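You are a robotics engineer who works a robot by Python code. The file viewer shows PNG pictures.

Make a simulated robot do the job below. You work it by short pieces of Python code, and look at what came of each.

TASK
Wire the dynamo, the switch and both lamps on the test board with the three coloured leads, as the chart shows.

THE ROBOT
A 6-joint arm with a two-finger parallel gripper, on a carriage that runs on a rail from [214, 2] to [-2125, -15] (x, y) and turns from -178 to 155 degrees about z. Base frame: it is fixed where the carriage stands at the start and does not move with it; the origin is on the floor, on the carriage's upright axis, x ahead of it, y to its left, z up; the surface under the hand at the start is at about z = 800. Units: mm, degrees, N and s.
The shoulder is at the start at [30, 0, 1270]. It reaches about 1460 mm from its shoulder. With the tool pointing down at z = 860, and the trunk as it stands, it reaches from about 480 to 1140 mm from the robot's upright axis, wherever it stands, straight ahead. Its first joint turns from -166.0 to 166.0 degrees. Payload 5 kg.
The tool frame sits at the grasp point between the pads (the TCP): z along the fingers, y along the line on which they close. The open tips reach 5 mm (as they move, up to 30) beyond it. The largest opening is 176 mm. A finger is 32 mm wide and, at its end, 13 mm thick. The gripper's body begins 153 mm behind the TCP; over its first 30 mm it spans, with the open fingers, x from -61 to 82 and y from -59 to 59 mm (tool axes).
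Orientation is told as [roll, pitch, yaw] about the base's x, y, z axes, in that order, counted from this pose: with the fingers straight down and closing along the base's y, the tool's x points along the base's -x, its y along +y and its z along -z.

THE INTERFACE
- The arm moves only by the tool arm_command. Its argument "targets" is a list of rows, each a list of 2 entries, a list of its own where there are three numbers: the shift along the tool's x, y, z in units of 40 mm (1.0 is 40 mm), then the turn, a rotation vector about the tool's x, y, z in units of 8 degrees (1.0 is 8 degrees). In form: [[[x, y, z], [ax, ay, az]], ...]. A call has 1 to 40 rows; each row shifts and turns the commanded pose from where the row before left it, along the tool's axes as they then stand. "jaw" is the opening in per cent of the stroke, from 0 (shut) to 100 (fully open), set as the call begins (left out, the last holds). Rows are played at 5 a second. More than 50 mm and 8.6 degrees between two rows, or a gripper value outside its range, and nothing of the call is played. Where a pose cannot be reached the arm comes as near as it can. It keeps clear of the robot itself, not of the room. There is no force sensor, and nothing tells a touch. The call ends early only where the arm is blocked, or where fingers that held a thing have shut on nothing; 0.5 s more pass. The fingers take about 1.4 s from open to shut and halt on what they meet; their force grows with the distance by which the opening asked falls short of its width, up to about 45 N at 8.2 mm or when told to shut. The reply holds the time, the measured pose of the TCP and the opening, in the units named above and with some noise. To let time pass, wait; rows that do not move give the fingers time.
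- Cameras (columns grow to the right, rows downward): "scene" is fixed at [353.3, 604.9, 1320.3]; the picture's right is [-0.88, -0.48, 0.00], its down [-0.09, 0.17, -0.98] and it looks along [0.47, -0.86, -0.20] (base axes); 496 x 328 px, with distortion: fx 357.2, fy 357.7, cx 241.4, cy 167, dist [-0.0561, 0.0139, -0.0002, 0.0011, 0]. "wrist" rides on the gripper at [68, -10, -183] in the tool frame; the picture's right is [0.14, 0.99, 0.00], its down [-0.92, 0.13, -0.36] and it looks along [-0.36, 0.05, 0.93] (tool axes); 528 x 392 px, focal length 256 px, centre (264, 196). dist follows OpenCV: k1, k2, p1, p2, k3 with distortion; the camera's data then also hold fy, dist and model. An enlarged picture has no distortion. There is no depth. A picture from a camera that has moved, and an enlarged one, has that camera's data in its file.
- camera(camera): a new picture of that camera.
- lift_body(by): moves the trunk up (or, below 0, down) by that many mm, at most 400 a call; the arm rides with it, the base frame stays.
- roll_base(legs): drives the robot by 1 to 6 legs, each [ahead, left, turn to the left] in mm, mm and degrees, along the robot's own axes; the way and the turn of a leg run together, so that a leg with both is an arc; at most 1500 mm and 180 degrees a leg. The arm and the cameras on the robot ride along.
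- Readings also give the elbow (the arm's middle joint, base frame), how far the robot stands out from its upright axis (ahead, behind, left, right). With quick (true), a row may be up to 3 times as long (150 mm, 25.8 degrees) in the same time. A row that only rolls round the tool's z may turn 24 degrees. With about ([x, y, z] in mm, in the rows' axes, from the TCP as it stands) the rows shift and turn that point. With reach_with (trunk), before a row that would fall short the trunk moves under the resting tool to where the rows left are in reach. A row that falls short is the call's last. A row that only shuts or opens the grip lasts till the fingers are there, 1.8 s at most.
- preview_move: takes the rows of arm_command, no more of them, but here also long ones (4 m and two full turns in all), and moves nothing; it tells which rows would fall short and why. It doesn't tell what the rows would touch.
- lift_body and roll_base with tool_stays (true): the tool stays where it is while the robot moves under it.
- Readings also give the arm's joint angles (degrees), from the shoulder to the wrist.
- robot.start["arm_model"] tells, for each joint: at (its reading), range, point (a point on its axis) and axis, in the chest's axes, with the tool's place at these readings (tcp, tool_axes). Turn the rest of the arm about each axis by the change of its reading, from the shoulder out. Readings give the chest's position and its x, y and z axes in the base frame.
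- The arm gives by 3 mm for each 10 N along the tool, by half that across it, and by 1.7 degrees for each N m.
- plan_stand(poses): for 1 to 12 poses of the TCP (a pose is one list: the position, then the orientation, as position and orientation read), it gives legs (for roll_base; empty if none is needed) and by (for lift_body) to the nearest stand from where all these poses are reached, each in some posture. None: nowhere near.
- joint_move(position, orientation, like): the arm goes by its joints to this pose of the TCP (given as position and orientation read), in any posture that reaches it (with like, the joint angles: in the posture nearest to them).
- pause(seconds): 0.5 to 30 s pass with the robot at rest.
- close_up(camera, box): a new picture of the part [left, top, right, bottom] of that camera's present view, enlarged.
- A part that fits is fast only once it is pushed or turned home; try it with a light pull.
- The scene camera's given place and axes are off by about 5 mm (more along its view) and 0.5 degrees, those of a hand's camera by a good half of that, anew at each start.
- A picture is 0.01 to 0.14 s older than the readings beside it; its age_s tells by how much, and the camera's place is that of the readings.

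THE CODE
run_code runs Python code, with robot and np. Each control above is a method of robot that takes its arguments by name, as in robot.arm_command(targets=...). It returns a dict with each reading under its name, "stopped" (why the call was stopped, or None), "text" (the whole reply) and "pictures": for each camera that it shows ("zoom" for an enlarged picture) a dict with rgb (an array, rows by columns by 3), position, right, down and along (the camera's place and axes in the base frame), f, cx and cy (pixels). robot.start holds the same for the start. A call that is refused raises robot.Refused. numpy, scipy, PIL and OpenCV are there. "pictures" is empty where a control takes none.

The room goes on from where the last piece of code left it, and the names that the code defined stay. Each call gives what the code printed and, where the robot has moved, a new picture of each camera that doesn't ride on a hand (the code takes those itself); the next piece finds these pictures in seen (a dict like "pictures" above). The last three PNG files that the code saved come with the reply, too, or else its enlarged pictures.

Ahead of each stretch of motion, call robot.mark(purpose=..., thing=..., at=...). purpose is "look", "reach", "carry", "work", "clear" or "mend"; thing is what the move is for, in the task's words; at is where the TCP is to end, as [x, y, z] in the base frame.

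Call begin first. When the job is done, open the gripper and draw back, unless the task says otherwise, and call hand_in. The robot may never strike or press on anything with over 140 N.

Request:
begin()

```text
The code runs in /workdir/runs/start0.
time: 0.0
position: [736.0, 168.5, 1395.9]
orientation: [-0.1, 0.1, 0.0]
grip_width: 175.8
joint angles: [-13.5, 20.8, 0.0, 90.9, 0.0, 68.3, 13.5]
elbow: [293.1, 63.5, 1862.7]
trunk travel left (down, up): [-237.0, 113.0]
robot x, y, heading: [-0.6, 2.1, 0.2]
stands out: [797.0, 2356.0, 340.0, 247.0]
chest position: [-1.2, 0.5, 1269.1]
chest axes: [[1.0, 0.0, 0.0], [0.0, 1.0, 0.0], [0.0, 0.0, 1.0]]
at 0 s; pictures: scene
```

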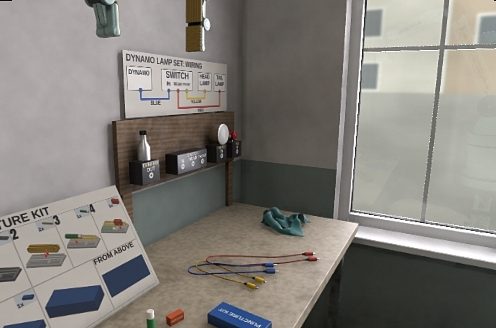

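```python
import json
from PIL import Image
print({k:v for k,v in robot.start.items() if k not in('pictures','text')})
def sv(p,name,scale=1):
    im=Image.fromarray(np.asarray(p['rgb']).astype('uint8'))
    if scale!=1: im=im.resize((int(im.width*scale),int(im.height*scale)),Image.LANCZOS)
    im.save(name)
r=robot.close_up(camera='scene',box=[115,45,235,125]); sv(r['pictures']['zoom'],'a.png')
print({k:v for k,v in r['pictures']['zoom'].items() if k!='rgb'}, r['pictures']['zoom']['rgb'].shape)
r=robot.close_up(camera='scene',box=[120,115,250,200]); sv(r['pictures']['zoom'],'b.png')
r=robot.camera(camera='wrist'); sv(r['pictures']['wrist'],'c.png',2)
W0=r['pictures']['wrist']
print({k:v for k,v in W0.items() if k!='rgb'})
```

```text
{'stopped': None, 'time': 0.0, 'position': [736.0, 168.5, 1395.9], 'orientation': [-0.1, 0.1, 0.0], 'grip_width': 175.8, 'joint angles': [-13.5, 20.8, 0.0, 90.9, 0.0, 68.3, 13.5], 'elbow': [293.1, 63.5, 1862.7], 'trunk travel left (down, up)': [-237.0, 113.0], 'robot x, y, heading': [-0.6, 2.1, 0.2], 'stands out': [797.0, 2356.0, 340.0, 247.0], 'chest position': [-1.2, 0.5, 1269.1], 'chest axes': [[1.0, 0.0, 0.0], [0.0, 1.0, 0.0], [0.0, 0.0, 1.0]], 'arm_model': {'at': [-13.45, 20.76, 0.0, 90.89, 0.0, 68.34, 13.45], 'range': [[-164.0, 164.0], [-84.0, 118.0], [0.0, 0.0], [2.0, 147.0], [-164.0, 164.0], [-115.0, 115.0], [-172.0, 172.0]], 'point': [[30.0, 0.0, -178.0], [30.0, 0.0, 0.0], [97.2, 16.1, 182.2], [294.9, 63.4, 591.5], [447.1, 99.8, 577.7], [736.3, 169.0, 459.7], [736.3, 169.0, 389.7]], 'axis': [[0.0, 0.0, -1.0], [-0.2327, 0.9726, 0.0], [0.0, 0.0, 0.0], [-0.2327, 0.9726, 0.0], [0.9039, 0.2162, -0.369], [-0.2327, 0.9726, 0.0], [0.0001, 0.0, -1.0]], 'slides': [False, False, False, False, False, False, False], 'tcp': [736.3, 169.0, 126.7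], 'tool_axes': [[-1.0, -0.0001, -0.0001], [-0.0001, 1.0, 0.0], [0.0001, 0.0, -1.0]]}}
{'position': array([ 353.3,  604.9, 1320.3]), 'right': array([-0.8788, -0.4772,  0.    ]), 'down': array([-0.0938,  0.1727, -0.9805]), 'along': array([ 0.4679, -0.8616, -0.1965]), 'f': 1420.8, 'cx': 515.8, 'cy': 491.2, 'age_s': 0.038} (324, 496, 3)
{'position': array([ 667.5,  159.1, 1578.9]), 'right': array([-1.374e-01,  9.905e-01,  2.000e-04]), 'down': array([0.9233, 0.128 , 0.3621]), 'along': array([ 0.3586,  0.05  , -0.9321]), 'f': 256.1, 'cx': 264.0, 'cy': 196.0, 'age_s': 0.048}
at 0 s; pictures: a.png, b.png, c.png
```

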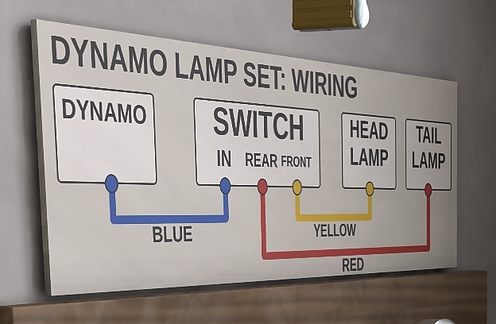

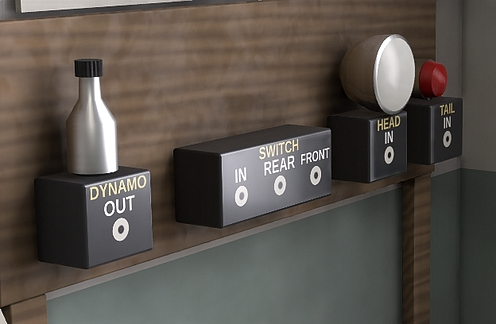

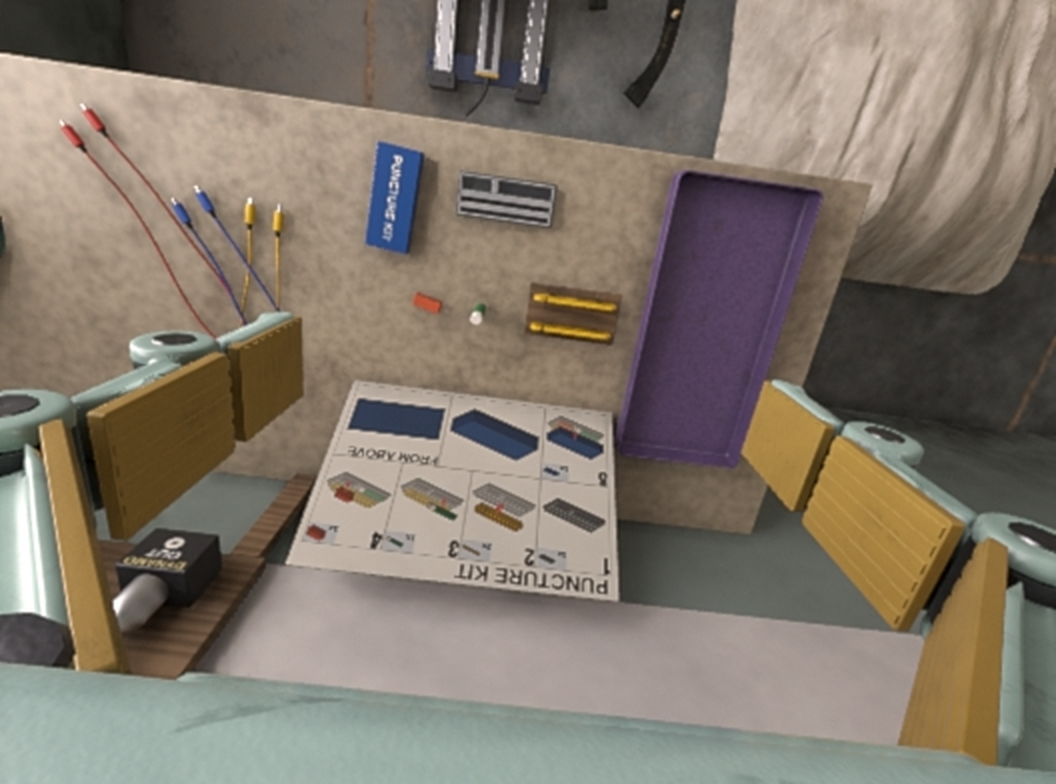

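```python
def cu(cam,box,name=None,scale=2):
    r=robot.close_up(camera=cam,box=list(map(float,box))); p=r['pictures']['zoom']
    if name: sv(p,name,scale)
    return p
def cam(c,name=None,scale=2):
    r=robot.camera(camera=c); p=r['pictures'][c]
    if name: sv(p,name,scale)
    return p
def info(p): return {k:(v.shape if k=='rgb' else v) for k,v in p.items()}
S0=cam('scene','a.png',2)
SL=cu('scene',[180,225,330,324],'b.png'); print(info(SL))
WL=cu('wrist',[10,40,180,166],'c.png'); print(info(WL)); print(info(S0))
```

```text
{'position': array([ 353.3,  604.9, 1320.3]), 'right': array([-0.8788, -0.4772,  0.    ]), 'down': array([-0.0938,  0.1727, -0.9805]), 'along': array([ 0.4679, -0.8616, -0.1965]), 'f': 1147.3, 'cx': 203.9, 'cy': -186.3, 'age_s': 0.038, 'rgb': (324, 496, 3)}
{'position': array([ 667.5,  159.1, 1578.9]), 'right': array([-1.374e-01,  9.905e-01,  2.000e-04]), 'down': array([0.9233, 0.128 , 0.3621]), 'along': array([ 0.3586,  0.05  , -0.9321]), 'f': 795.3, 'cx': 788.9, 'cy': 484.8, 'age_s': 0.048, 'rgb': (392, 528, 3)}
{'position': array([ 353.3,  604.9, 1320.3]), 'right': array([-0.8788, -0.4772,  0.    ]), 'down': array([-0.0938,  0.1727, -0.9805]), 'along': array([ 0.4679, -0.8616, -0.1965]), 'f': 357.2, 'cx': 241.4, 'cy': 167.0, 'fy': 357.7, 'dist': array([-0.0561,  0.0139, -0.0002,  0.0011,  0.    ]), 'model': 'radial', 'age_s': 0.038, 'rgb': (328, 496, 3)}
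at 0 s; pictures: a.png, b.png, c.png
```

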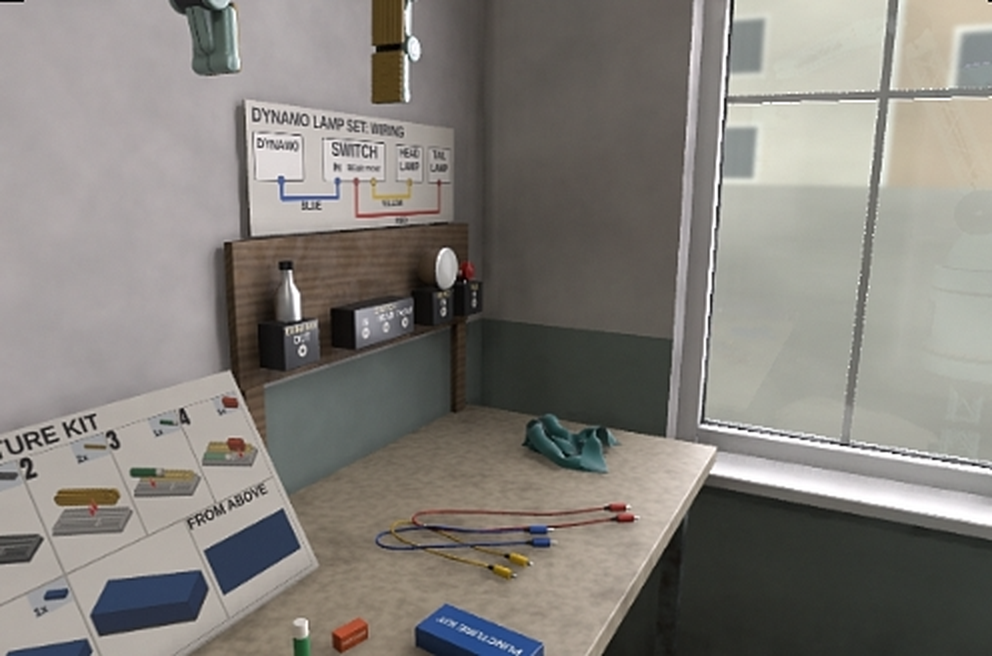

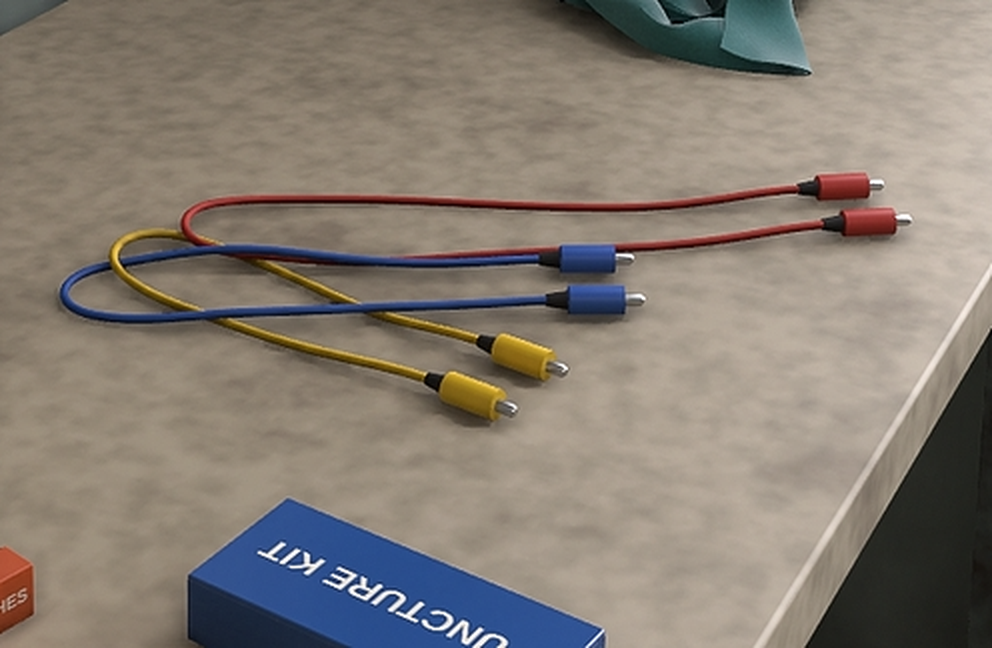

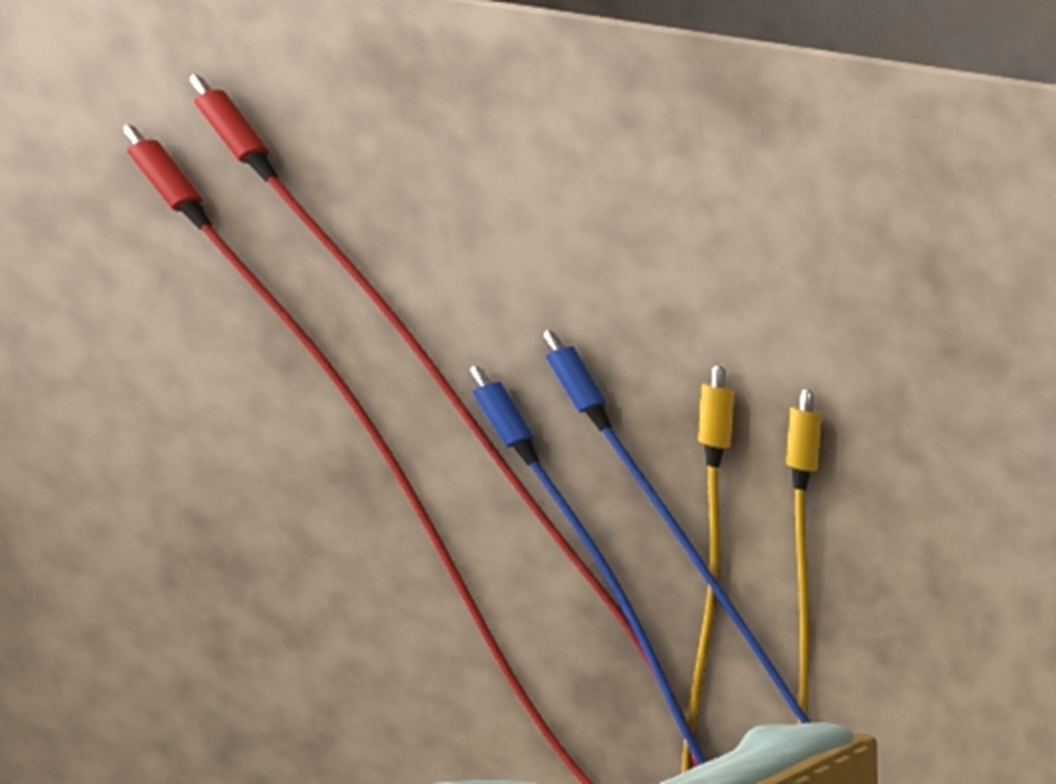

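```python
def ray(p,u,v,scale=1):
    u=(u+0.5)/scale-0.5 if scale!=1 else u; v=(v+0.5)/scale-0.5 if scale!=1 else v
    d=p['along']+p['right']*(u-p['cx'])/p['f']+p['down']*(v-p['cy'])/p['f']
    return np.array(p['position'],float),d/np.linalg.norm(d)
def tri(rays):
    A=np.zeros((3,3));b=np.zeros(3)
    for o,d in rays:
        M=np.eye(3)-np.outer(d,d);A+=M;b+=M@o
    X=np.linalg.solve(A,b)
    return X,[round(float(np.linalg.norm(np.cross(X-o,d))),1) for o,d in rays]
def hit(r,z,ax=2):
    o,d=r; return o+d*(z-o[ax])/d[ax]
def proj(p,X,scale=1):
    d=np.array(X)-p['position']; z=d@p['along']
    u=p['cx']+p['f']*(d@p['right'])/z; v=p['cy']+p['f']*(d@p['down'])/z
    return np.array([(u+.5)*scale-.5,(v+.5)*scale-.5]).T
np.set_printoptions(precision=2,suppress=True)
pts={'r1tip':((884,185),(127,126)),'r1tail':((798,188),(205,226)),
'r2tip':((912,219),(194,76)),'r2tail':((822,224),(271,178)),
'b1tip':((634,259),(474,367)),'b1tail':((540,259),(532,462)),
'b2tip':((646,299),(547,331)),'b2tail':((546,300),(606,428)),
'y1tip':((567,371),(719,366)),'y1tail':((478,342),(713,466)),
'y2tip':((517,411),(807,390)),'y2tail':((426,379),(800,489))}
for k,(s,w) in pts.items():
    print(k,*tri([ray(SL,*s,2),ray(WL,*w,2)]))
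SX=cu('scene',[183,248,253,294],'a.png')
WD=cu('wrist',[45,245,145,320],'b.png')
SD=cu('scene',[122,135,212,194],'c.png')
```

```text
r1tip [ 662.46 -471.44  810.55] [1.1, 1.1]
r1tail [ 698.32 -443.12  812.65] [0.8, 0.8]
r2tip [ 638.75 -439.58  810.78] [1.3, 1.3]
r2tail [ 675.08 -412.17  811.64] [0.6, 0.6]
b1tip [ 741.48 -333.28  812.07] [0.6, 0.6]
b1tail [ 779.82 -310.71  812.91] [0.3, 0.3]
b2tip [ 721.38 -299.39  812.05] [0.8, 0.8]
b2tail [ 760.15 -275.75  812.89] [0.2, 0.2]
y1tip [ 726.   -223.68  812.23] [0.5, 0.5]
y1tail [ 770.73 -228.63  811.91] [0.2, 0.2]
y2tip [ 730.99 -184.89  811.84] [0.4, 0.4]
y2tail [ 775.55 -189.05  812.44] [0.3, 0.3]
at 0 s; pictures: a.png, b.png, c.png
```

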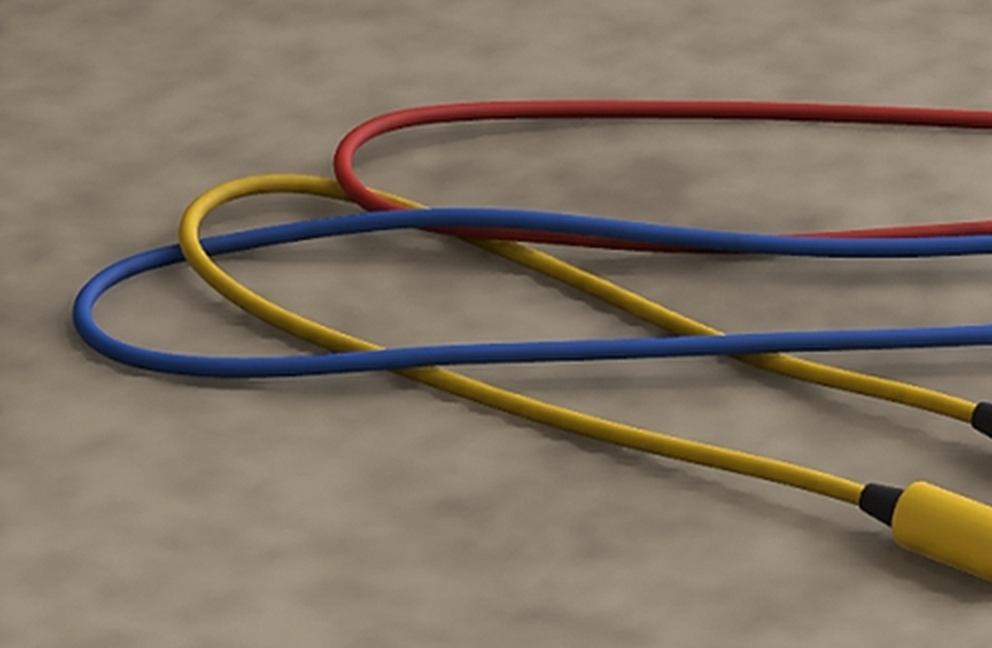

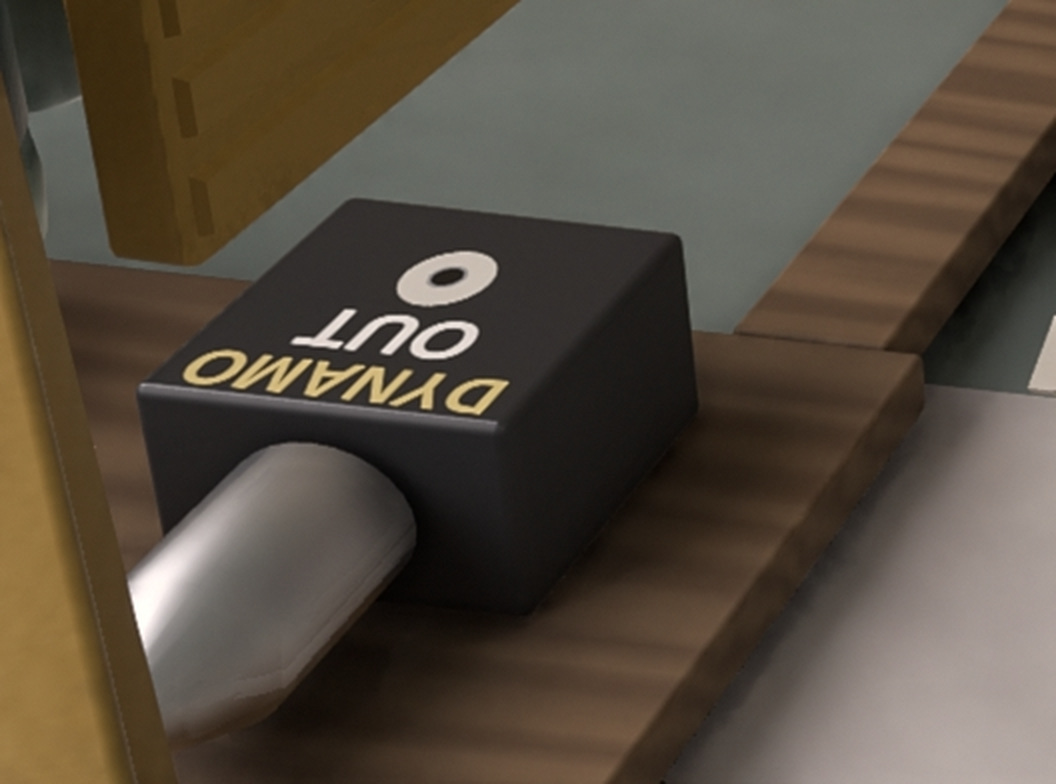

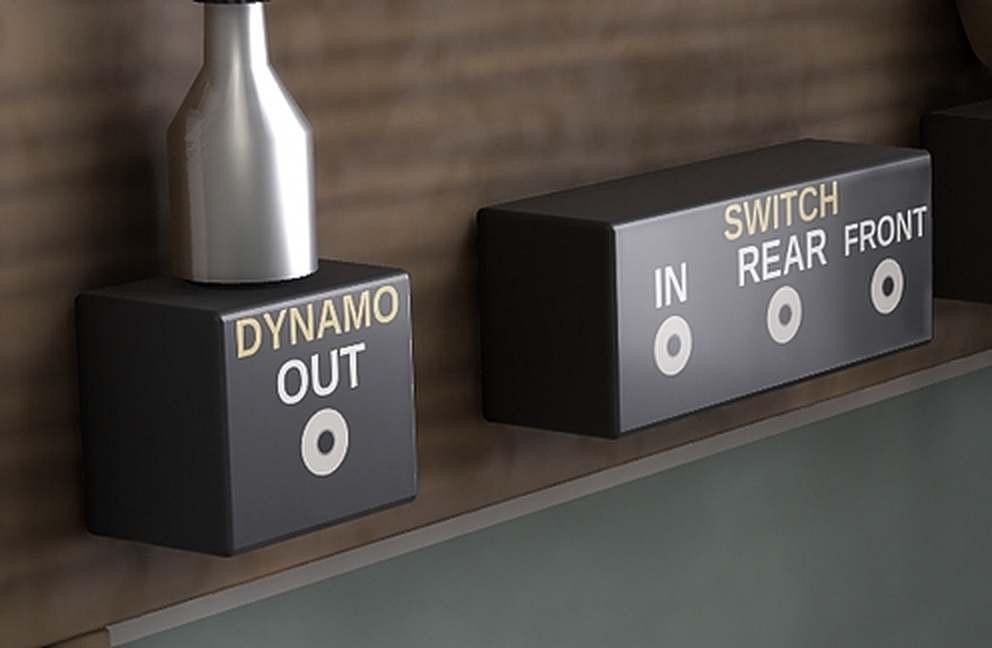

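```python
pp={'sock':((325,441),(447,277)),'TL':((222,316),(497,427)),'TR':((409,270),(141,386)),'BL':((232,555),(681,235)),'BR':((416,498),(351,199)),'TLback':((76,297),(528,612)),'BLback':((87,533),(698,410))}
for k,(s,w) in pp.items():
    print(k,*tri([ray(SD,*s,2),ray(WD,*w,2)]))
SE=cu('scene',[175,120,255,172],'a.png')
SX2=cu('scene',[186,252,226,278],'b.png')
for nm,uv in [('IN',(673,345)),('REAR',(785,314)),('FRONT',(887,286))]:
    print(nm,hit(ray(SD,*uv,2),1100.),)
```

```text
sock [1105.24 -200.12 1081.19] [0.4, 0.4]
TL [1106.34 -163.92 1122.86] [0.1, 0.1]
TR [1103.89 -235.58 1124.49] [0.1, 0.1]
BL [1106.54 -162.42 1056.63] [0.2, 0.2]
BR [1106.94 -237.71 1056.71] [0.1, 0.1]
TLback [1156.52 -161.33 1123.86] [0.9, 0.9]
BLback [1158.91 -161.96 1056.51] [0.8, 0.8]
IN [1046.36 -281.84 1100.  ]
REAR [1046.39 -336.64 1100.  ]
FRONT [1046.19 -390.34 1100.  ]
at 0 s; pictures: a.png, b.png
```

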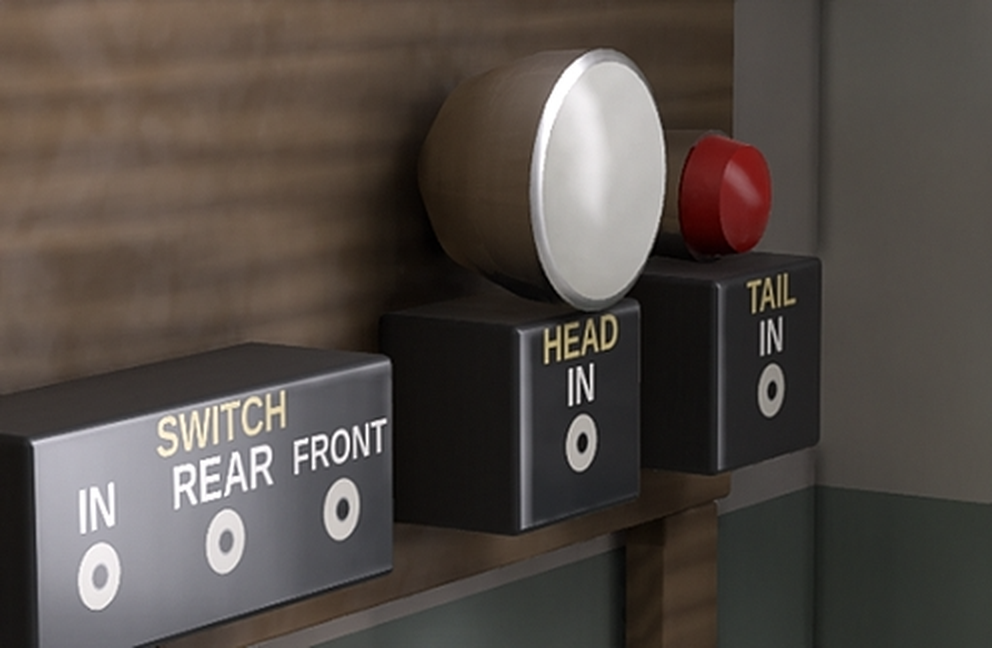

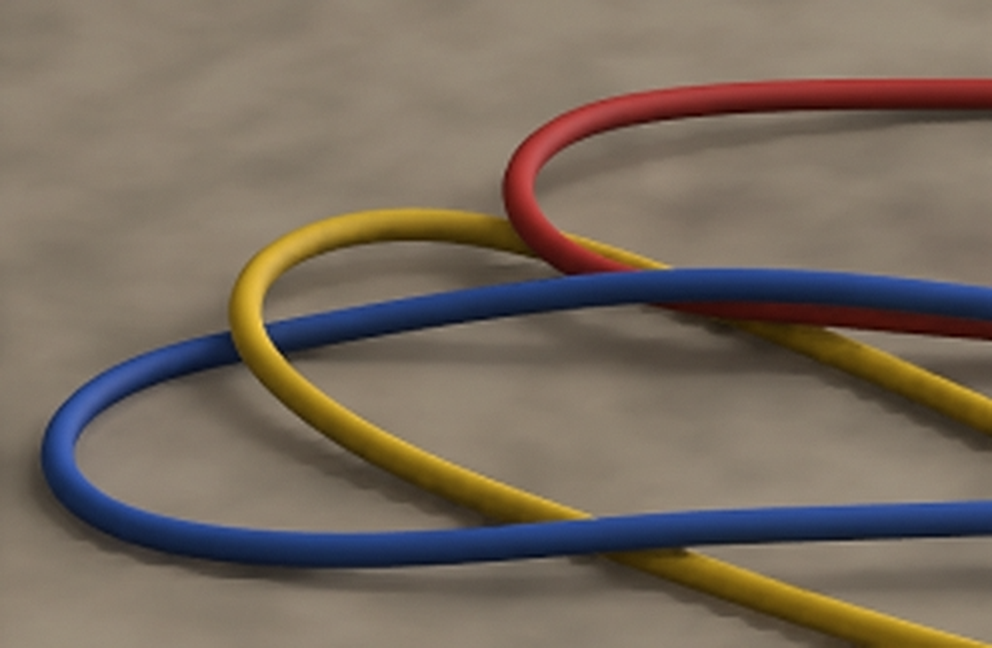

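```python
for nm,p,uv in [('OUT',SD,(325,441)),('IN',SD,(673,345)),('REAR',SD,(785,314)),('FRONT',SD,(887,286)),('IN',SE,(99,576)),('REAR',SE,(225,541)),('FRONT',SE,(342,509)),('HEAD',SE,(582,442)),('TAIL',SE,(771,389))]:
    print(nm,hit(ray(p,*uv,2),1081.2),hit(ray(p,*uv,2),1105.5,0))
blue=[(540,259),(440,262),(350,258),(250,249),(190,252),(110,266),(75,280),(64,297),(80,312),(140,319),(250,312),(350,308),(450,304),(546,300)]
yel=[(478,342),(420,326),(350,301),(280,270),(220,245),(170,233),(130,238),(115,255),(125,277),(180,305),(250,332),(330,354),(426,379)]
red=[(798,188),(720,199),(650,206),(550,205),(400,200),(260,199),(205,205),(186,222),(200,243),(260,258),(400,258),(540,251),(680,244),(760,234),(822,224)]
for nm,c in [('b',blue),('y',yel),('r',red)]:
    P=np.array([hit(ray(SL,*uv,2),806) for uv in c]); print(nm,np.linalg.norm(np.diff(P,axis=0),axis=1).sum()); print(P[:,:2].round().tolist())
# table corners
import cv2
def rayS(u,v,scale=2):
    u=(u+.5)/scale-.5;v=(v+.5)/scale-.5
    K=np.array([[357.2,0,241.4],[0,357.7,167],[0,0,1]])
    x,y=cv2.undistortPoints(np.array([[[u,v]]],float),K,S0['dist'])[0,0]
    d=S0['along']+x*S0['right']+y*S0['down']; return S0['position'],d/np.linalg.norm(d)
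for nm,uv in [('corner',(717,447)),('edge',(592,655)),('legR',(458,412)),('cloth1',(525,445)),('cloth2',(605,472)),('cloth3',(620,442)),('signR',(316,568))]:
    print(nm,hit(rayS(*uv),803))
print('sign top',tri([rayS(232,372),ray(W0,287,565,2)]))
print('sign bot',tri([rayS(316,568),ray(W0,355,381,2)]))
print(hit(rayS(224,243),1158,0),hit(rayS(467,224),1158,0),hit(rayS(246,100),1165,0),hit(rayS(484,319),1200,0))
```

```text
OUT [1105.7  -200.08 1081.2 ] [1105.5  -199.87 1081.26]
IN [1105.5  -357.51 1081.2 ] [1105.5  -357.51 1081.2 ]
REAR [1105.54 -416.98 1081.2 ] [1105.5  -416.93 1081.21]
FRONT [1105.32 -475.27 1081.2 ] [1105.5  -475.53 1081.14]
IN [1105.91 -358.   1081.2 ] [1105.5  -357.47 1081.33]
REAR [1106.07 -417.26 1081.2 ] [1105.5  -416.48 1081.38]
FRONT [1105.76 -476.19 1081.2 ] [1105.5  -475.81 1081.28]
HEAD [1106.46 -615.25 1081.2 ] [1105.5 -613.7 1081.5]
TAIL [1107.37 -744.27 1081.2 ] [1105.5  -740.93 1081.79]
b 480.2046305792074
[[785.0, -323.0], [826.0, -298.0], [866.0, -281.0], [914.0, -266.0], [937.0, -249.0], [963.0, -219.0], [969.0, -200.0], [964.0, -184.0], [948.0, -176.0], [921.0, -183.0], [880.0, -213.0], [842.0, -238.0], [803.0, -263.0], [766.0, -288.0]]
y 416.85555152304846
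[[776.0, -238.0], [805.0, -239.0], [845.0, -244.0], [889.0, -254.0], [929.0, -262.0], [957.0, -261.0], [971.0, -248.0], [967.0, -229.0], [950.0, -213.0], [912.0, -203.0], [870.0, -197.0], [828.0, -198.0], [781.0, -199.0]]
r 667.1573632051586
[[702.0, -458.0], [733.0, -426.0], [761.0, -402.0], [806.0, -379.0], [875.0, -348.0], [939.0, -315.0], [959.0, -296.0], [957.0, -275.0], [938.0, -259.0], [904.0, -260.0], [845.0, -292.0], [789.0, -331.0], [732.0, -370.0], [702.0, -399.0], [678.0, -424.0]]
corner [ 594.2  -853.05  803.  ]
edge [587.49 -86.29 803.  ]
legR [1188.48 -806.1   803.  ]
cloth1 [ 950.64 -676.96  803.  ]
cloth2 [ 755.31 -615.67  803.  ]
cloth3 [ 781.78 -788.15  803.  ]
signR [995.33 -83.77 803.  ]
sign top (array([1124.86,  -74.6 , 1073.39]), [0.8, 0.8])
sign bot (array([983.78, -75.09, 810.41]), [2.6, 2.6])
[1158.   -106.54 1250.07] [1158.   -800.13 1248.47] [1165.   -169.48 1451.94] [1200.   -957.93 1003.95]
at 0 s; pictures: none, as the robot has not moved
```

```python
from scipy.spatial.transform import Rotation as Rot, Slerp
from scipy.optimize import least_squares
R0=np.diag([-1.,1,-1])
def RM(o): return Rot.from_euler('xyz',o,degrees=True).as_matrix()@R0
def OR(R): return Rot.from_matrix(R@R0).as_euler('xyz',degrees=True)
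AM=robot.start['arm_model']
def fk(q,chest):
    R=np.eye(3);t=np.zeros(3)
    for i in range(7):
        a=np.array(AM['axis'][i],float)
        if np.linalg.norm(a)<.5: continue
        Ri=Rot.from_rotvec(a/np.linalg.norm(a)*np.radians(q[i]-AM['at'][i])).as_matrix();p=np.array(AM['point'][i])
        t=t+R@(p-Ri@p);R=R@Ri
    return R@np.array(AM['tcp'])+t+chest, R@np.array(AM['tool_axes']).T
def ik(p,R,q0,chest):
    idx=[0,1,3,4,5,6]
    def f(x):
        q=np.zeros(7);q[idx]=x;pp,RR=fk(q,chest)
        return np.r_[pp-p,300*Rot.from_matrix(RR@R.T).as_rotvec()]
    s=least_squares(f,np.array(q0,float)[idx]);q=np.zeros(7);q[idx]=s.x
    return q,np.linalg.norm(s.fun)
T=15
poses=[[1080,y,1102,0,-T,0] for y in(-200,-357,-615,-743)]+[[752,-280,830,0,-T,-149],[690,-450,830,0,-T,-142],[667,-418,830,0,-T,-143],[766,-188,830,0,-T,-185]]
for bx in (150,200):
  for P in poses:
    print(bx,P,*ik(np.array(P[:3]),RM(P[3:]),[20,30,0,80,0,60,-P[5]-20],np.array([bx,0,1269.])))
print(robot.plan_stand(poses=[P[:5]+[(P[5]+180)%360-180] for P in poses])['text'])
WY=cu('wrist',[80,80,168,145],'a.png')
SB=cu('scene',[240,250,322,304],'b.png')
SF=cu('scene',[85,0,225,92],'c.png')
rs=[robot.camera(camera='wrist') for i in range(6)]
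for r in rs: print({k:r[k] for k in r if k not in('pictures','text')})
```

```text
150 [1080, -200, 1102, 0, -15, 0] [ 13.81  42.21   0.    92.06   6.83  31.32 -19.19] 7.800613357056063e-14
150 [1080, -357, 1102, 0, -15, 0] [ 23.69  45.87   0.    83.75   9.95  37.01 -30.94] 1.1437492904725521e-12
150 [1080, -615, 1102, 0, -15, 0] [ 37.08  57.73   0.    56.77  11.13  53.95 -42.73] 5.191391688180832e-10
150 [1080, -743, 1102, 0, -15, 0] [ 42.4   71.21   0.    25.69  10.56  72.19 -44.67] 2.2261182173284584e-12
150 [752, -280, 830, 0, -15, -149] [ 20.05  54.87   0.   114.58 -30.87  23.09 158.74] 2.1693671588961712e-12
150 [690, -450, 830, 0, -15, -142] [ 34.49  55.23   0.   112.77 -41.7   21.78 147.7 ] 2.903783106103098e-10
150 [667, -418, 830, 0, -15, -143] [ 33.38  54.36   0.   117.46 -47.5   19.31 156.1 ] 5.338937979756568e-13
150 [766, -188, 830, 0, -15, -185] [ 16.23  55.19   0.   112.96  -6.43  26.72 174.9 ] 7.771449855235605e-13
200 [1080, -200, 1102, 0, -15, 0] [ 14.68  38.98   0.    99.43   8.22  27.3  -21.51] 4.617673004223866e-13
200 [1080, -357, 1102, 0, -15, 0] [ 25.06  42.56   0.    91.26  11.59  33.07 -34.05] 1.0459372915237958e-12
200 [1080, -615, 1102, 0, -15, 0] [ 38.84  53.63   0.    66.1   12.39  49.15 -46.05] 1.4163125735198644e-11
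200 [1080, -743, 1102, 0, -15, 0] [ 44.21  63.68   0.    43.14  11.71  62.8  -48.63] 1.7724864094683911e-12
200 [752, -280, 830, 0, -15, -149] [ 21.58  53.87   0.   120.67 -39.6   18.81 166.44] 2.255494046912922e-12
200 [690, -450, 830, 0, -15, -142] [ 36.95  54.25   0.   118.12 -52.07  18.47 156.15] 1.6488804447426105e-12
200 [667, -418, 830, 0, -15, -143] [  35.9    53.6     0.    122.74 -240.91  -16.44  347.55] 3.9276905390014163e-10
200 [766, -188, 830, 0, -15, -185] [ 17.46  54.07   0.   119.25  -8.73  21.57 176.09] 5.977640583438507e-13
legs: None
by: None
{'stopped': None, 'taken': ''}
{'stopped': None, 'taken': ''}
{'stopped': None, 'taken': ''}
{'stopped': None, 'taken': ''}
{'stopped': None, 'taken': ''}
{'stopped': None, 'taken': ''}
at 0 s; pictures: scene, a.png, b.png, c.png
```

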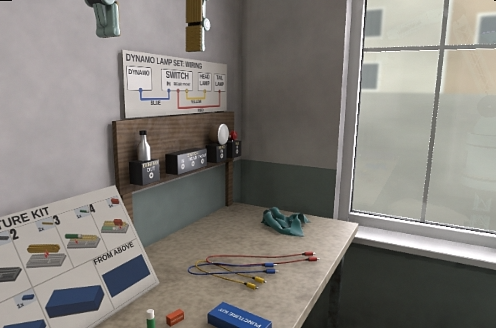

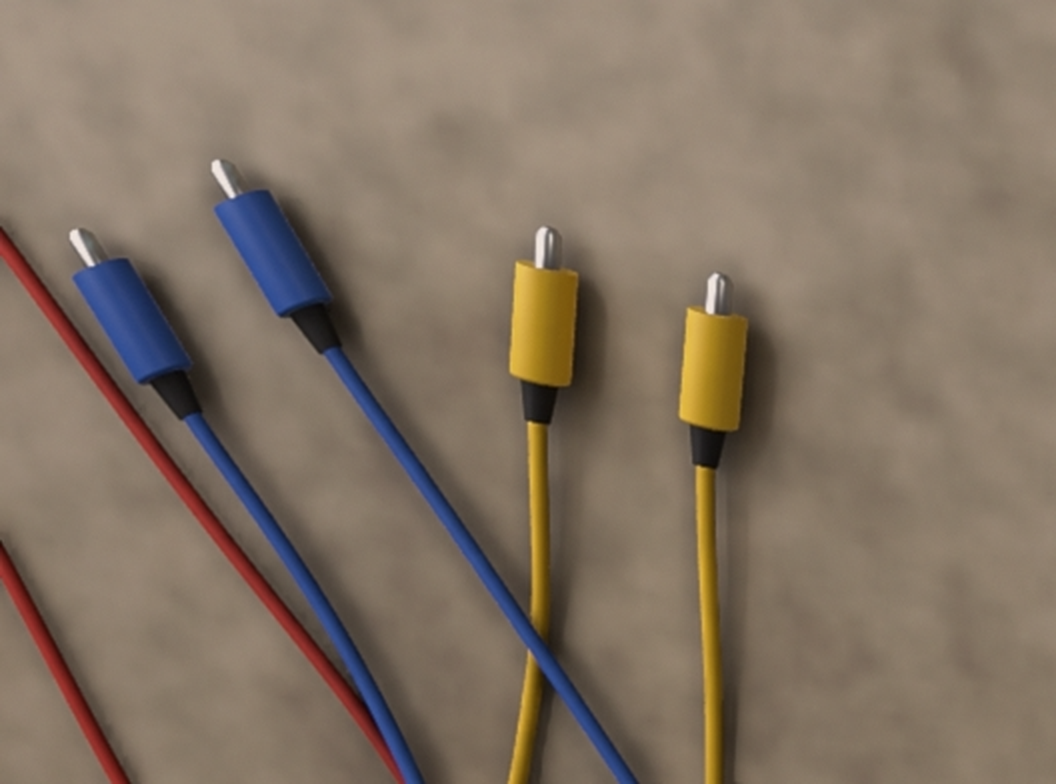

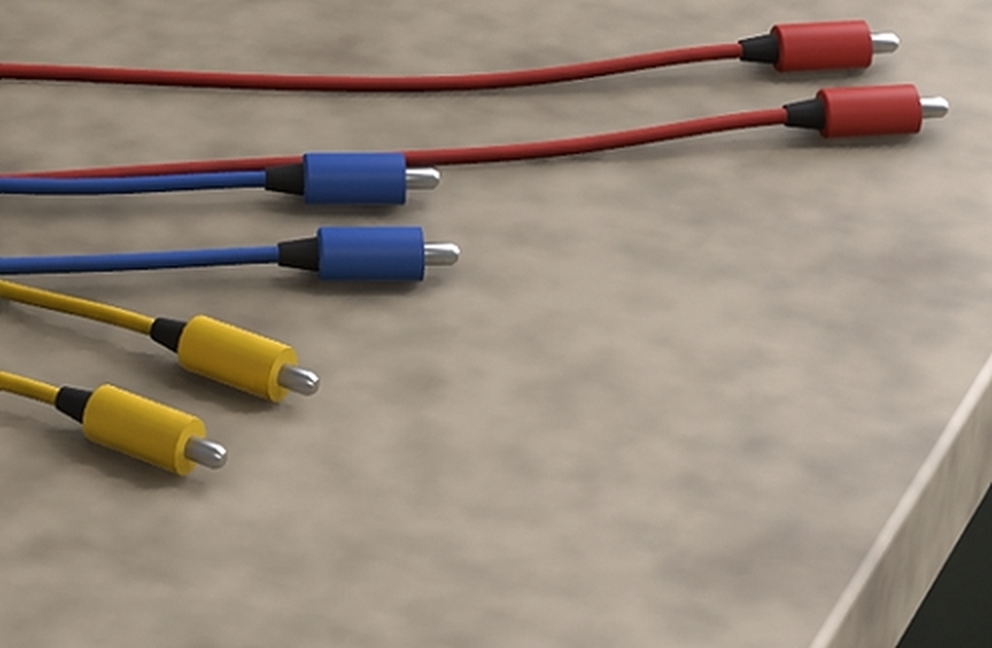

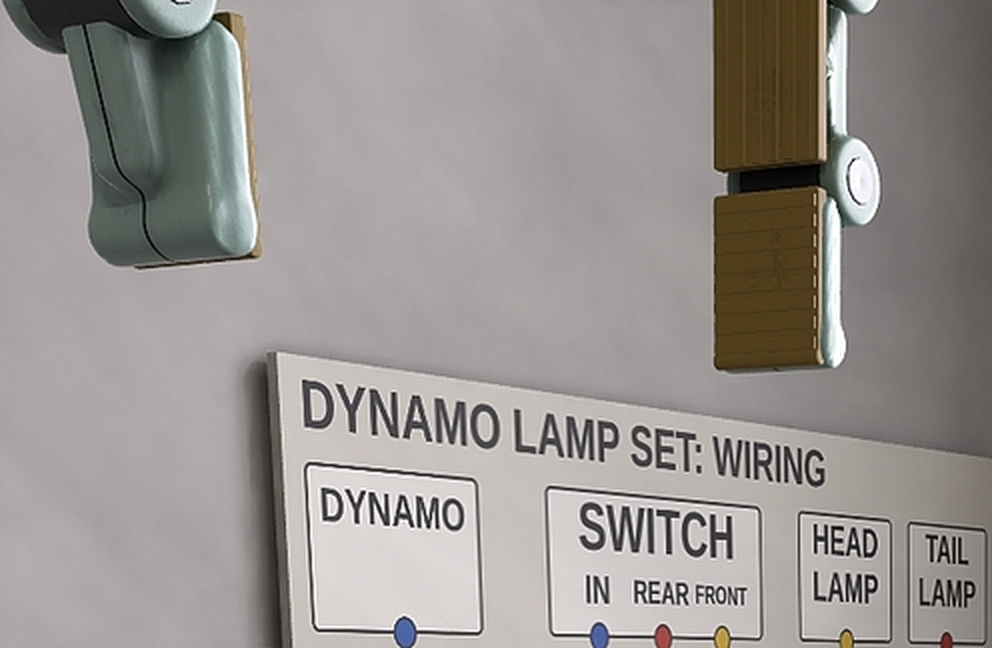

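```python
def wrap(P): return P[:5]+[(P[5]+180)%360-180]
for sub in ([0,1,2,3],[4,5,6],[7],[0,1,2,3,4,5,6]):
    print(sub,robot.plan_stand(poses=[wrap(poses[i]) for i in sub])['text'].replace('\n',' '))
for bx,dz in ((0,0),(170,0),(170,-60),(200,-120),(210,-160)):
  for P in [poses[i] for i in (0,3,4,5,6,7)]:
    q,e=ik(np.array(P[:3]),RM(P[3:]),[20,45,0,110,-20*(P[5]!=0),30,-P[5]],np.array([bx,0,1269.+dz]))
    print(bx,dz,P,q,round(e,1))
print(hit(ray(SF,715,369,2),168.5-87.9,1),hit(ray(SF,817,364,2),168.5-87.9,1),hit(ray(SF,715,198,2),168.5-87.9,1))
```

```text
[0, 1, 2, 3] legs: [[210.6, 1.5, 0.0]] by: 100.0
[4, 5, 6] legs: [] by: 0.0
[7] legs: [] by: -200.0
[0, 1, 2, 3, 4, 5, 6] legs: [[210.6, 1.5, 0.0]] by: 100.0
0 0 [1080, -200, 1102, 0, -15, 0] [ 11.73  53.99   0.    65.28   4.19  46.1  -14.24] 0.0
0 0 [1080, -743, 1102, 0, -15, 0] [ 37.56  79.24   0.     9.42   9.39  69.76 -38.34] 69.5
0 0 [752, -280, 830, 0, -15, -149] [ 16.5   59.92   0.    94.27 -18.27  37.49 148.18] 0.0
0 0 [690, -450, 830, 0, -15, -142] [ 28.61  59.88   0.    94.41 -24.91  34.33 135.1 ] 0.0
0 0 [667, -418, 830, 0, -15, -143] [ 27.43  58.41   0.    99.55 -26.61  31.41 139.51] 0.0
0 0 [766, -188, 830, 0, -15, -185] [ 13.39  60.61   0.    91.95  -3.21  42.32 174.27] 0.0
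170 0 [1080, -200, 1102, 0, -15, 0] [ 14.15  40.89   0.    95.07   7.34  29.67 -20.07] 0.0
170 0 [1080, -743, 1102, 0, -15, 0] [ 43.11  67.54   0.    34.23  11.03  67.54 -46.38] 0.0
170 0 [752, -280, 830, 0, -15, -149] [ 20.64  54.43   0.   117.05 -33.9   21.33 161.38] 0.0
170 0 [690, -450, 830, 0, -15, -142] [ 35.44  54.8    0.   114.95 -45.43  20.38 150.7 ] 0.0
170 0 [667, -418, 830, 0, -15, -143] [ 34.36  54.02   0.   119.61 -52.33  18.05 160.18] 0.0
170 0 [766, -188, 830, 0, -15, -185] [ 16.7   54.7    0.   115.51  -7.22  24.66 175.26] 0.0
170 -60 [1080, -200, 1102, 0, -15, 0] [ 14.15  37.64   0.    93.     6.34  34.96 -18.88] 0.0
170 -60 [1080, -743, 1102, 0, -15, 0] [ 43.11  66.76   0.    28.73  10.62  73.7  -45.13] 0.0
170 -60 [752, -280, 830, 0, -15, -149] [ 20.64  49.09   0.   118.08 -28.67  25.02 155.69] 0.0
170 -60 [690, -450, 830, 0, -15, -142] [ 35.44  49.57   0.   115.97 -38.43  23.52 143.16] 0.0
170 -60 [667, -418, 830, 0, -15, -143] [ 34.36  48.54   0.   120.66 -43.08  21.04 150.37] 0.0
170 -60 [766, -188, 830, 0, -15, -185] [ 16.7   49.44   0.   116.52  -6.24  28.87 174.16] 0.0
200 -120 [1080, -200, 1102, 0, -15, 0] [ 14.68  32.57   0.    94.63   6.06  38.43 -18.95] 0.0
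200 -120 [1080, -743, 1102, 0, -15, 0] [ 44.21  61.63   0.    33.14  10.79  74.61 -46.11] 0.0
200 -120 [752, -280, 830, 0, -15, -149] [ 21.58  42.89   0.   122.05 -27.04  26.88 152.86] 0.0
200 -120 [690, -450, 830, 0, -15, -142] [ 36.95  43.57   0.   119.48 -35.86  25.25 138.74] 0.0
200 -120 [667, -418, 830, 0, -15, -143] [ 35.91  42.36   0.   124.15 -39.58  22.84 144.97] 0.0
200 -120 [766, -188, 830, 0, -15, -185] [ 17.46  43.27   0.   120.61  -6.23  30.92 173.31] 0.0
210 -160 [1080, -200, 1102, 0, -15, 0] [ 14.86  30.06   0.    93.84   5.73  41.72 -18.65] 0.0
210 -160 [1080, -743, 1102, 0, -15, 0] [ 44.59  60.38   0.    31.12  10.71  77.91 -45.86] 0.0
210 -160 [752, -280, 830, 0, -15, -149] [ 21.92  39.01   0.   123.06 -24.85  29.42 150.02] 0.0
210 -160 [690, -450, 830, 0, -15, -142] [ 37.48  39.83   0.   120.34 -32.81  27.54 134.77] 0.0
210 -160 [667, -418, 830, 0, -15, -143] [ 36.45  38.45   0.   124.99 -35.64  25.19 140.08] 0.0
210 -160 [766, -188, 830, 0, -15, -185] [ 17.73  39.43   0.   121.67  -5.9   33.69 172.61] 0.0
[ 749.22   80.6  1396.64] [ 717.57   80.6  1396.07] [ 747.64   80.6  1437.89]
at 0 s; pictures: scene
```

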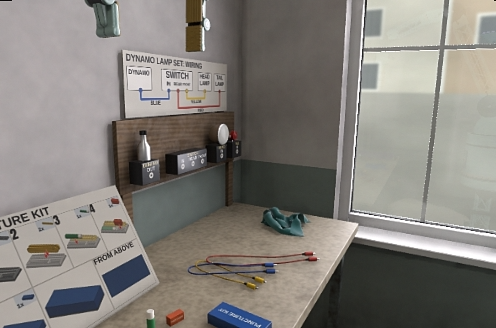

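```python
LOG=[]
def rd(r):
    global LAST
    LAST=r; LOG.append({k:v for k,v in r.items() if k!='pictures'})
    print({k:r[k] for k in ('stopped','time','position','orientation','grip_width','joint angles','chest position','robot x, y, heading') if k in r})
robot.mark(purpose='reach',thing='blue lead',at=[941,169,1296])
rd(robot.roll_base(legs=[[205,0,0]]))
W1=cam('wrist','a.png')
rd(robot.lift_body(by=-100))
W2=cam('wrist','b.png')
print(info(W2)); print(info(cam('wrist')))
```

```text
{'stopped': None, 'time': 1.9, 'position': [932.6, 172.1, 1396.8], 'orientation': [-0.1, 0.1, 0.1], 'grip_width': 175.8, 'joint angles': [-13.5, 20.8, 0.0, 90.9, 0.0, 68.4, 13.5], 'chest position': [195.8, 2.1, 1269.1], 'robot x, y, heading': [197.1, 1.6, 0.1]}
{'stopped': None, 'time': 3.7, 'position': [932.1, 172.8, 1296.6], 'orientation': [-0.1, 0.1, 0.1], 'grip_width': 175.8, 'joint angles': [-13.5, 20.7, 0.0, 90.8, 0.0, 68.4, 13.4], 'chest position': [196.4, 1.5, 1169.1], 'robot x, y, heading': [195.7, 1.8, -0.1]}
{'position': array([ 864. ,  162.5, 1479.7]), 'right': array([-0.14,  0.99,  0.  ]), 'down': array([0.92, 0.13, 0.36]), 'along': array([ 0.36,  0.05, -0.93]), 'f': 256.1, 'cx': 264.0, 'cy': 196.0, 'age_s': 0.033, 'rgb': (392, 528, 3)}
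{'position': array([ 864. ,  162.5, 1479.7]), 'right': array([-0.14,  0.99,  0.  ]), 'down': array([0.92, 0.13, 0.36]), 'along': array([ 0.36,  0.05, -0.93]), 'f': 256.1, 'cx': 264.0, 'cy': 196.0, 'age_s': 0.033, 'rgb': (392, 528, 3)}
at 4 s; pictures: scene, a.png, b.png
```

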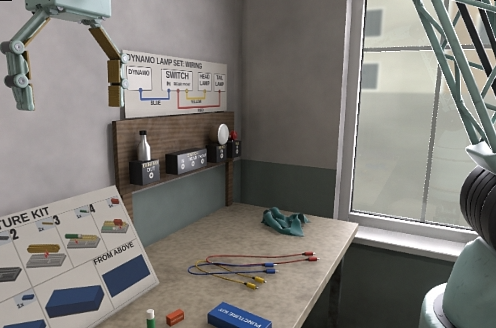

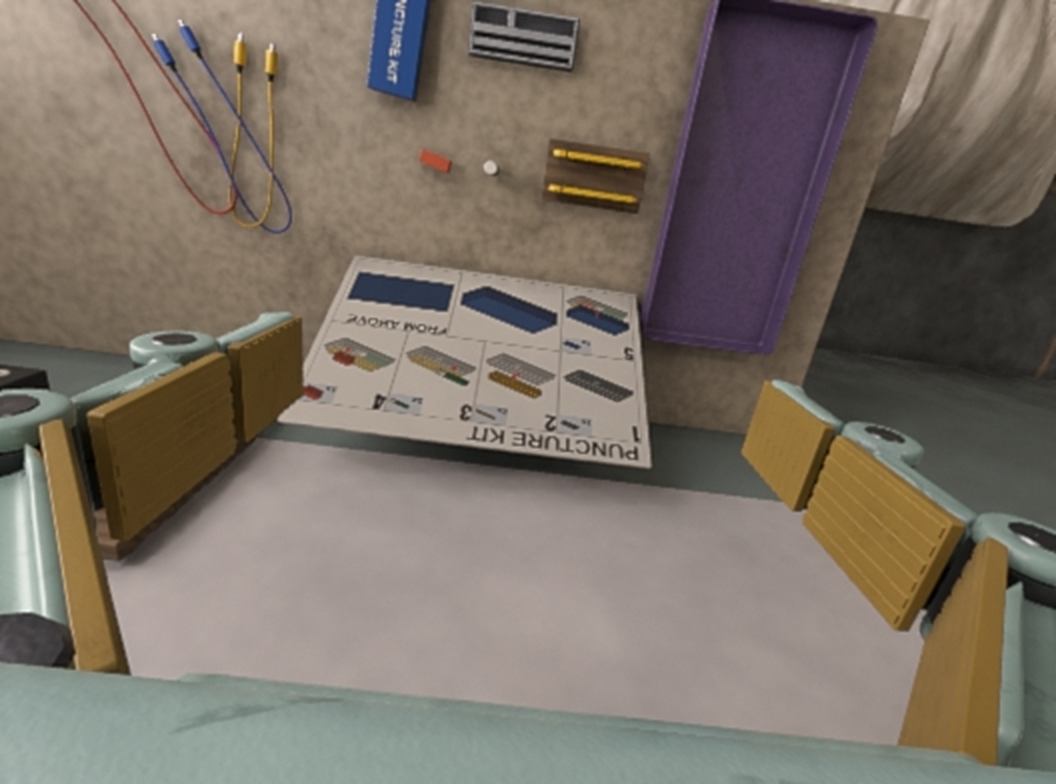

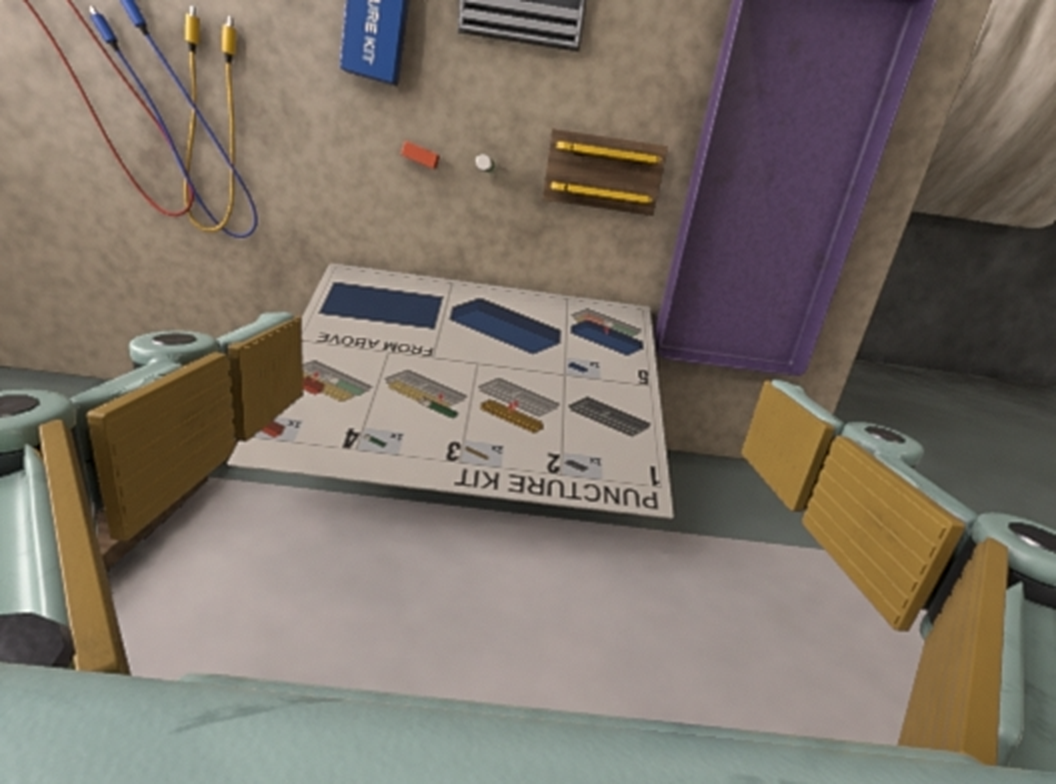

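```python
def mosaic(c,k=3):
    base=cam(c); H,Wd=base['rgb'].shape[:2]
    f=base['f']*k; cx=(base['cx'])*k; cy=(base['cy'])*k
    out=np.zeros((H*k,Wd*k,3),np.float32); wt=np.zeros((H*k,Wd*k),np.float32)
    n=k+1
    for i in range(n):
        for j in range(n):
            l=(Wd-Wd/k)*i/(n-1); t=(H-H/k)*j/(n-1)
            p=cu(c,[l,t,l+Wd/k,t+H/k])
            s=f/p['f']; M=np.array([[s,0,cx-s*p['cx']+(s-1)*.5],[0,s,cy-s*p['cy']+(s-1)*.5]])
            im=cv2.warpAffine(p['rgb'].astype(np.float32),M,(Wd*k,H*k),flags=cv2.INTER_LINEAR)
            m=cv2.warpAffine(np.ones(p['rgb'].shape[:2],np.float32),M,(Wd*k,H*k))
            out+=im;wt+=m
    q=dict(base); q.pop('dist',None); q.update(rgb=np.clip(out/np.maximum(wt,1e-3)[...,None],0,255).astype('uint8'),f=f,cx=cx,cy=cy)
    q['tcp']=np.array(LAST['position']);q['ori']=np.array(LAST['orientation'])
    return q
M2=mosaic('wrist'); sv(M2,'a.png',1)
WX=cu('wrist',[50,55,140,122],'b.png')
print(info(WX)); print(info(cu('wrist',[0,0,264,196])));print(info(cu('wrist',[264,196,528,392])))
SF2=cu('scene',[0,20,150,119],'c.png')
```

```text
{'position': array([ 864. ,  162.5, 1479.7]), 'right': array([-0.14,  0.99,  0.  ]), 'down': array([0.92, 0.13, 0.36]), 'along': array([ 0.36,  0.05, -0.93]), 'f': 1498.2, 'cx': 1252.8, 'cy': 825.0, 'age_s': 0.033, 'rgb': (392, 528, 3)}
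{'position': array([ 864. ,  162.5, 1479.7]), 'right': array([-0.14,  0.99,  0.  ]), 'down': array([0.92, 0.13, 0.36]), 'along': array([ 0.36,  0.05, -0.93]), 'f': 512.1, 'cx': 528.0, 'cy': 392.0, 'age_s': 0.033, 'rgb': (392, 528, 3)}
{'position': array([ 864. ,  162.5, 1479.7]), 'right': array([-0.14,  0.99,  0.  ]), 'down': array([0.92, 0.13, 0.36]), 'along': array([ 0.36,  0.05, -0.93]), 'f': 512.1, 'cx': 0.0, 'cy': 0.0, 'age_s': 0.033, 'rgb': (392, 528, 3)}
at 4 s; pictures: a.png, b.png, c.png
```

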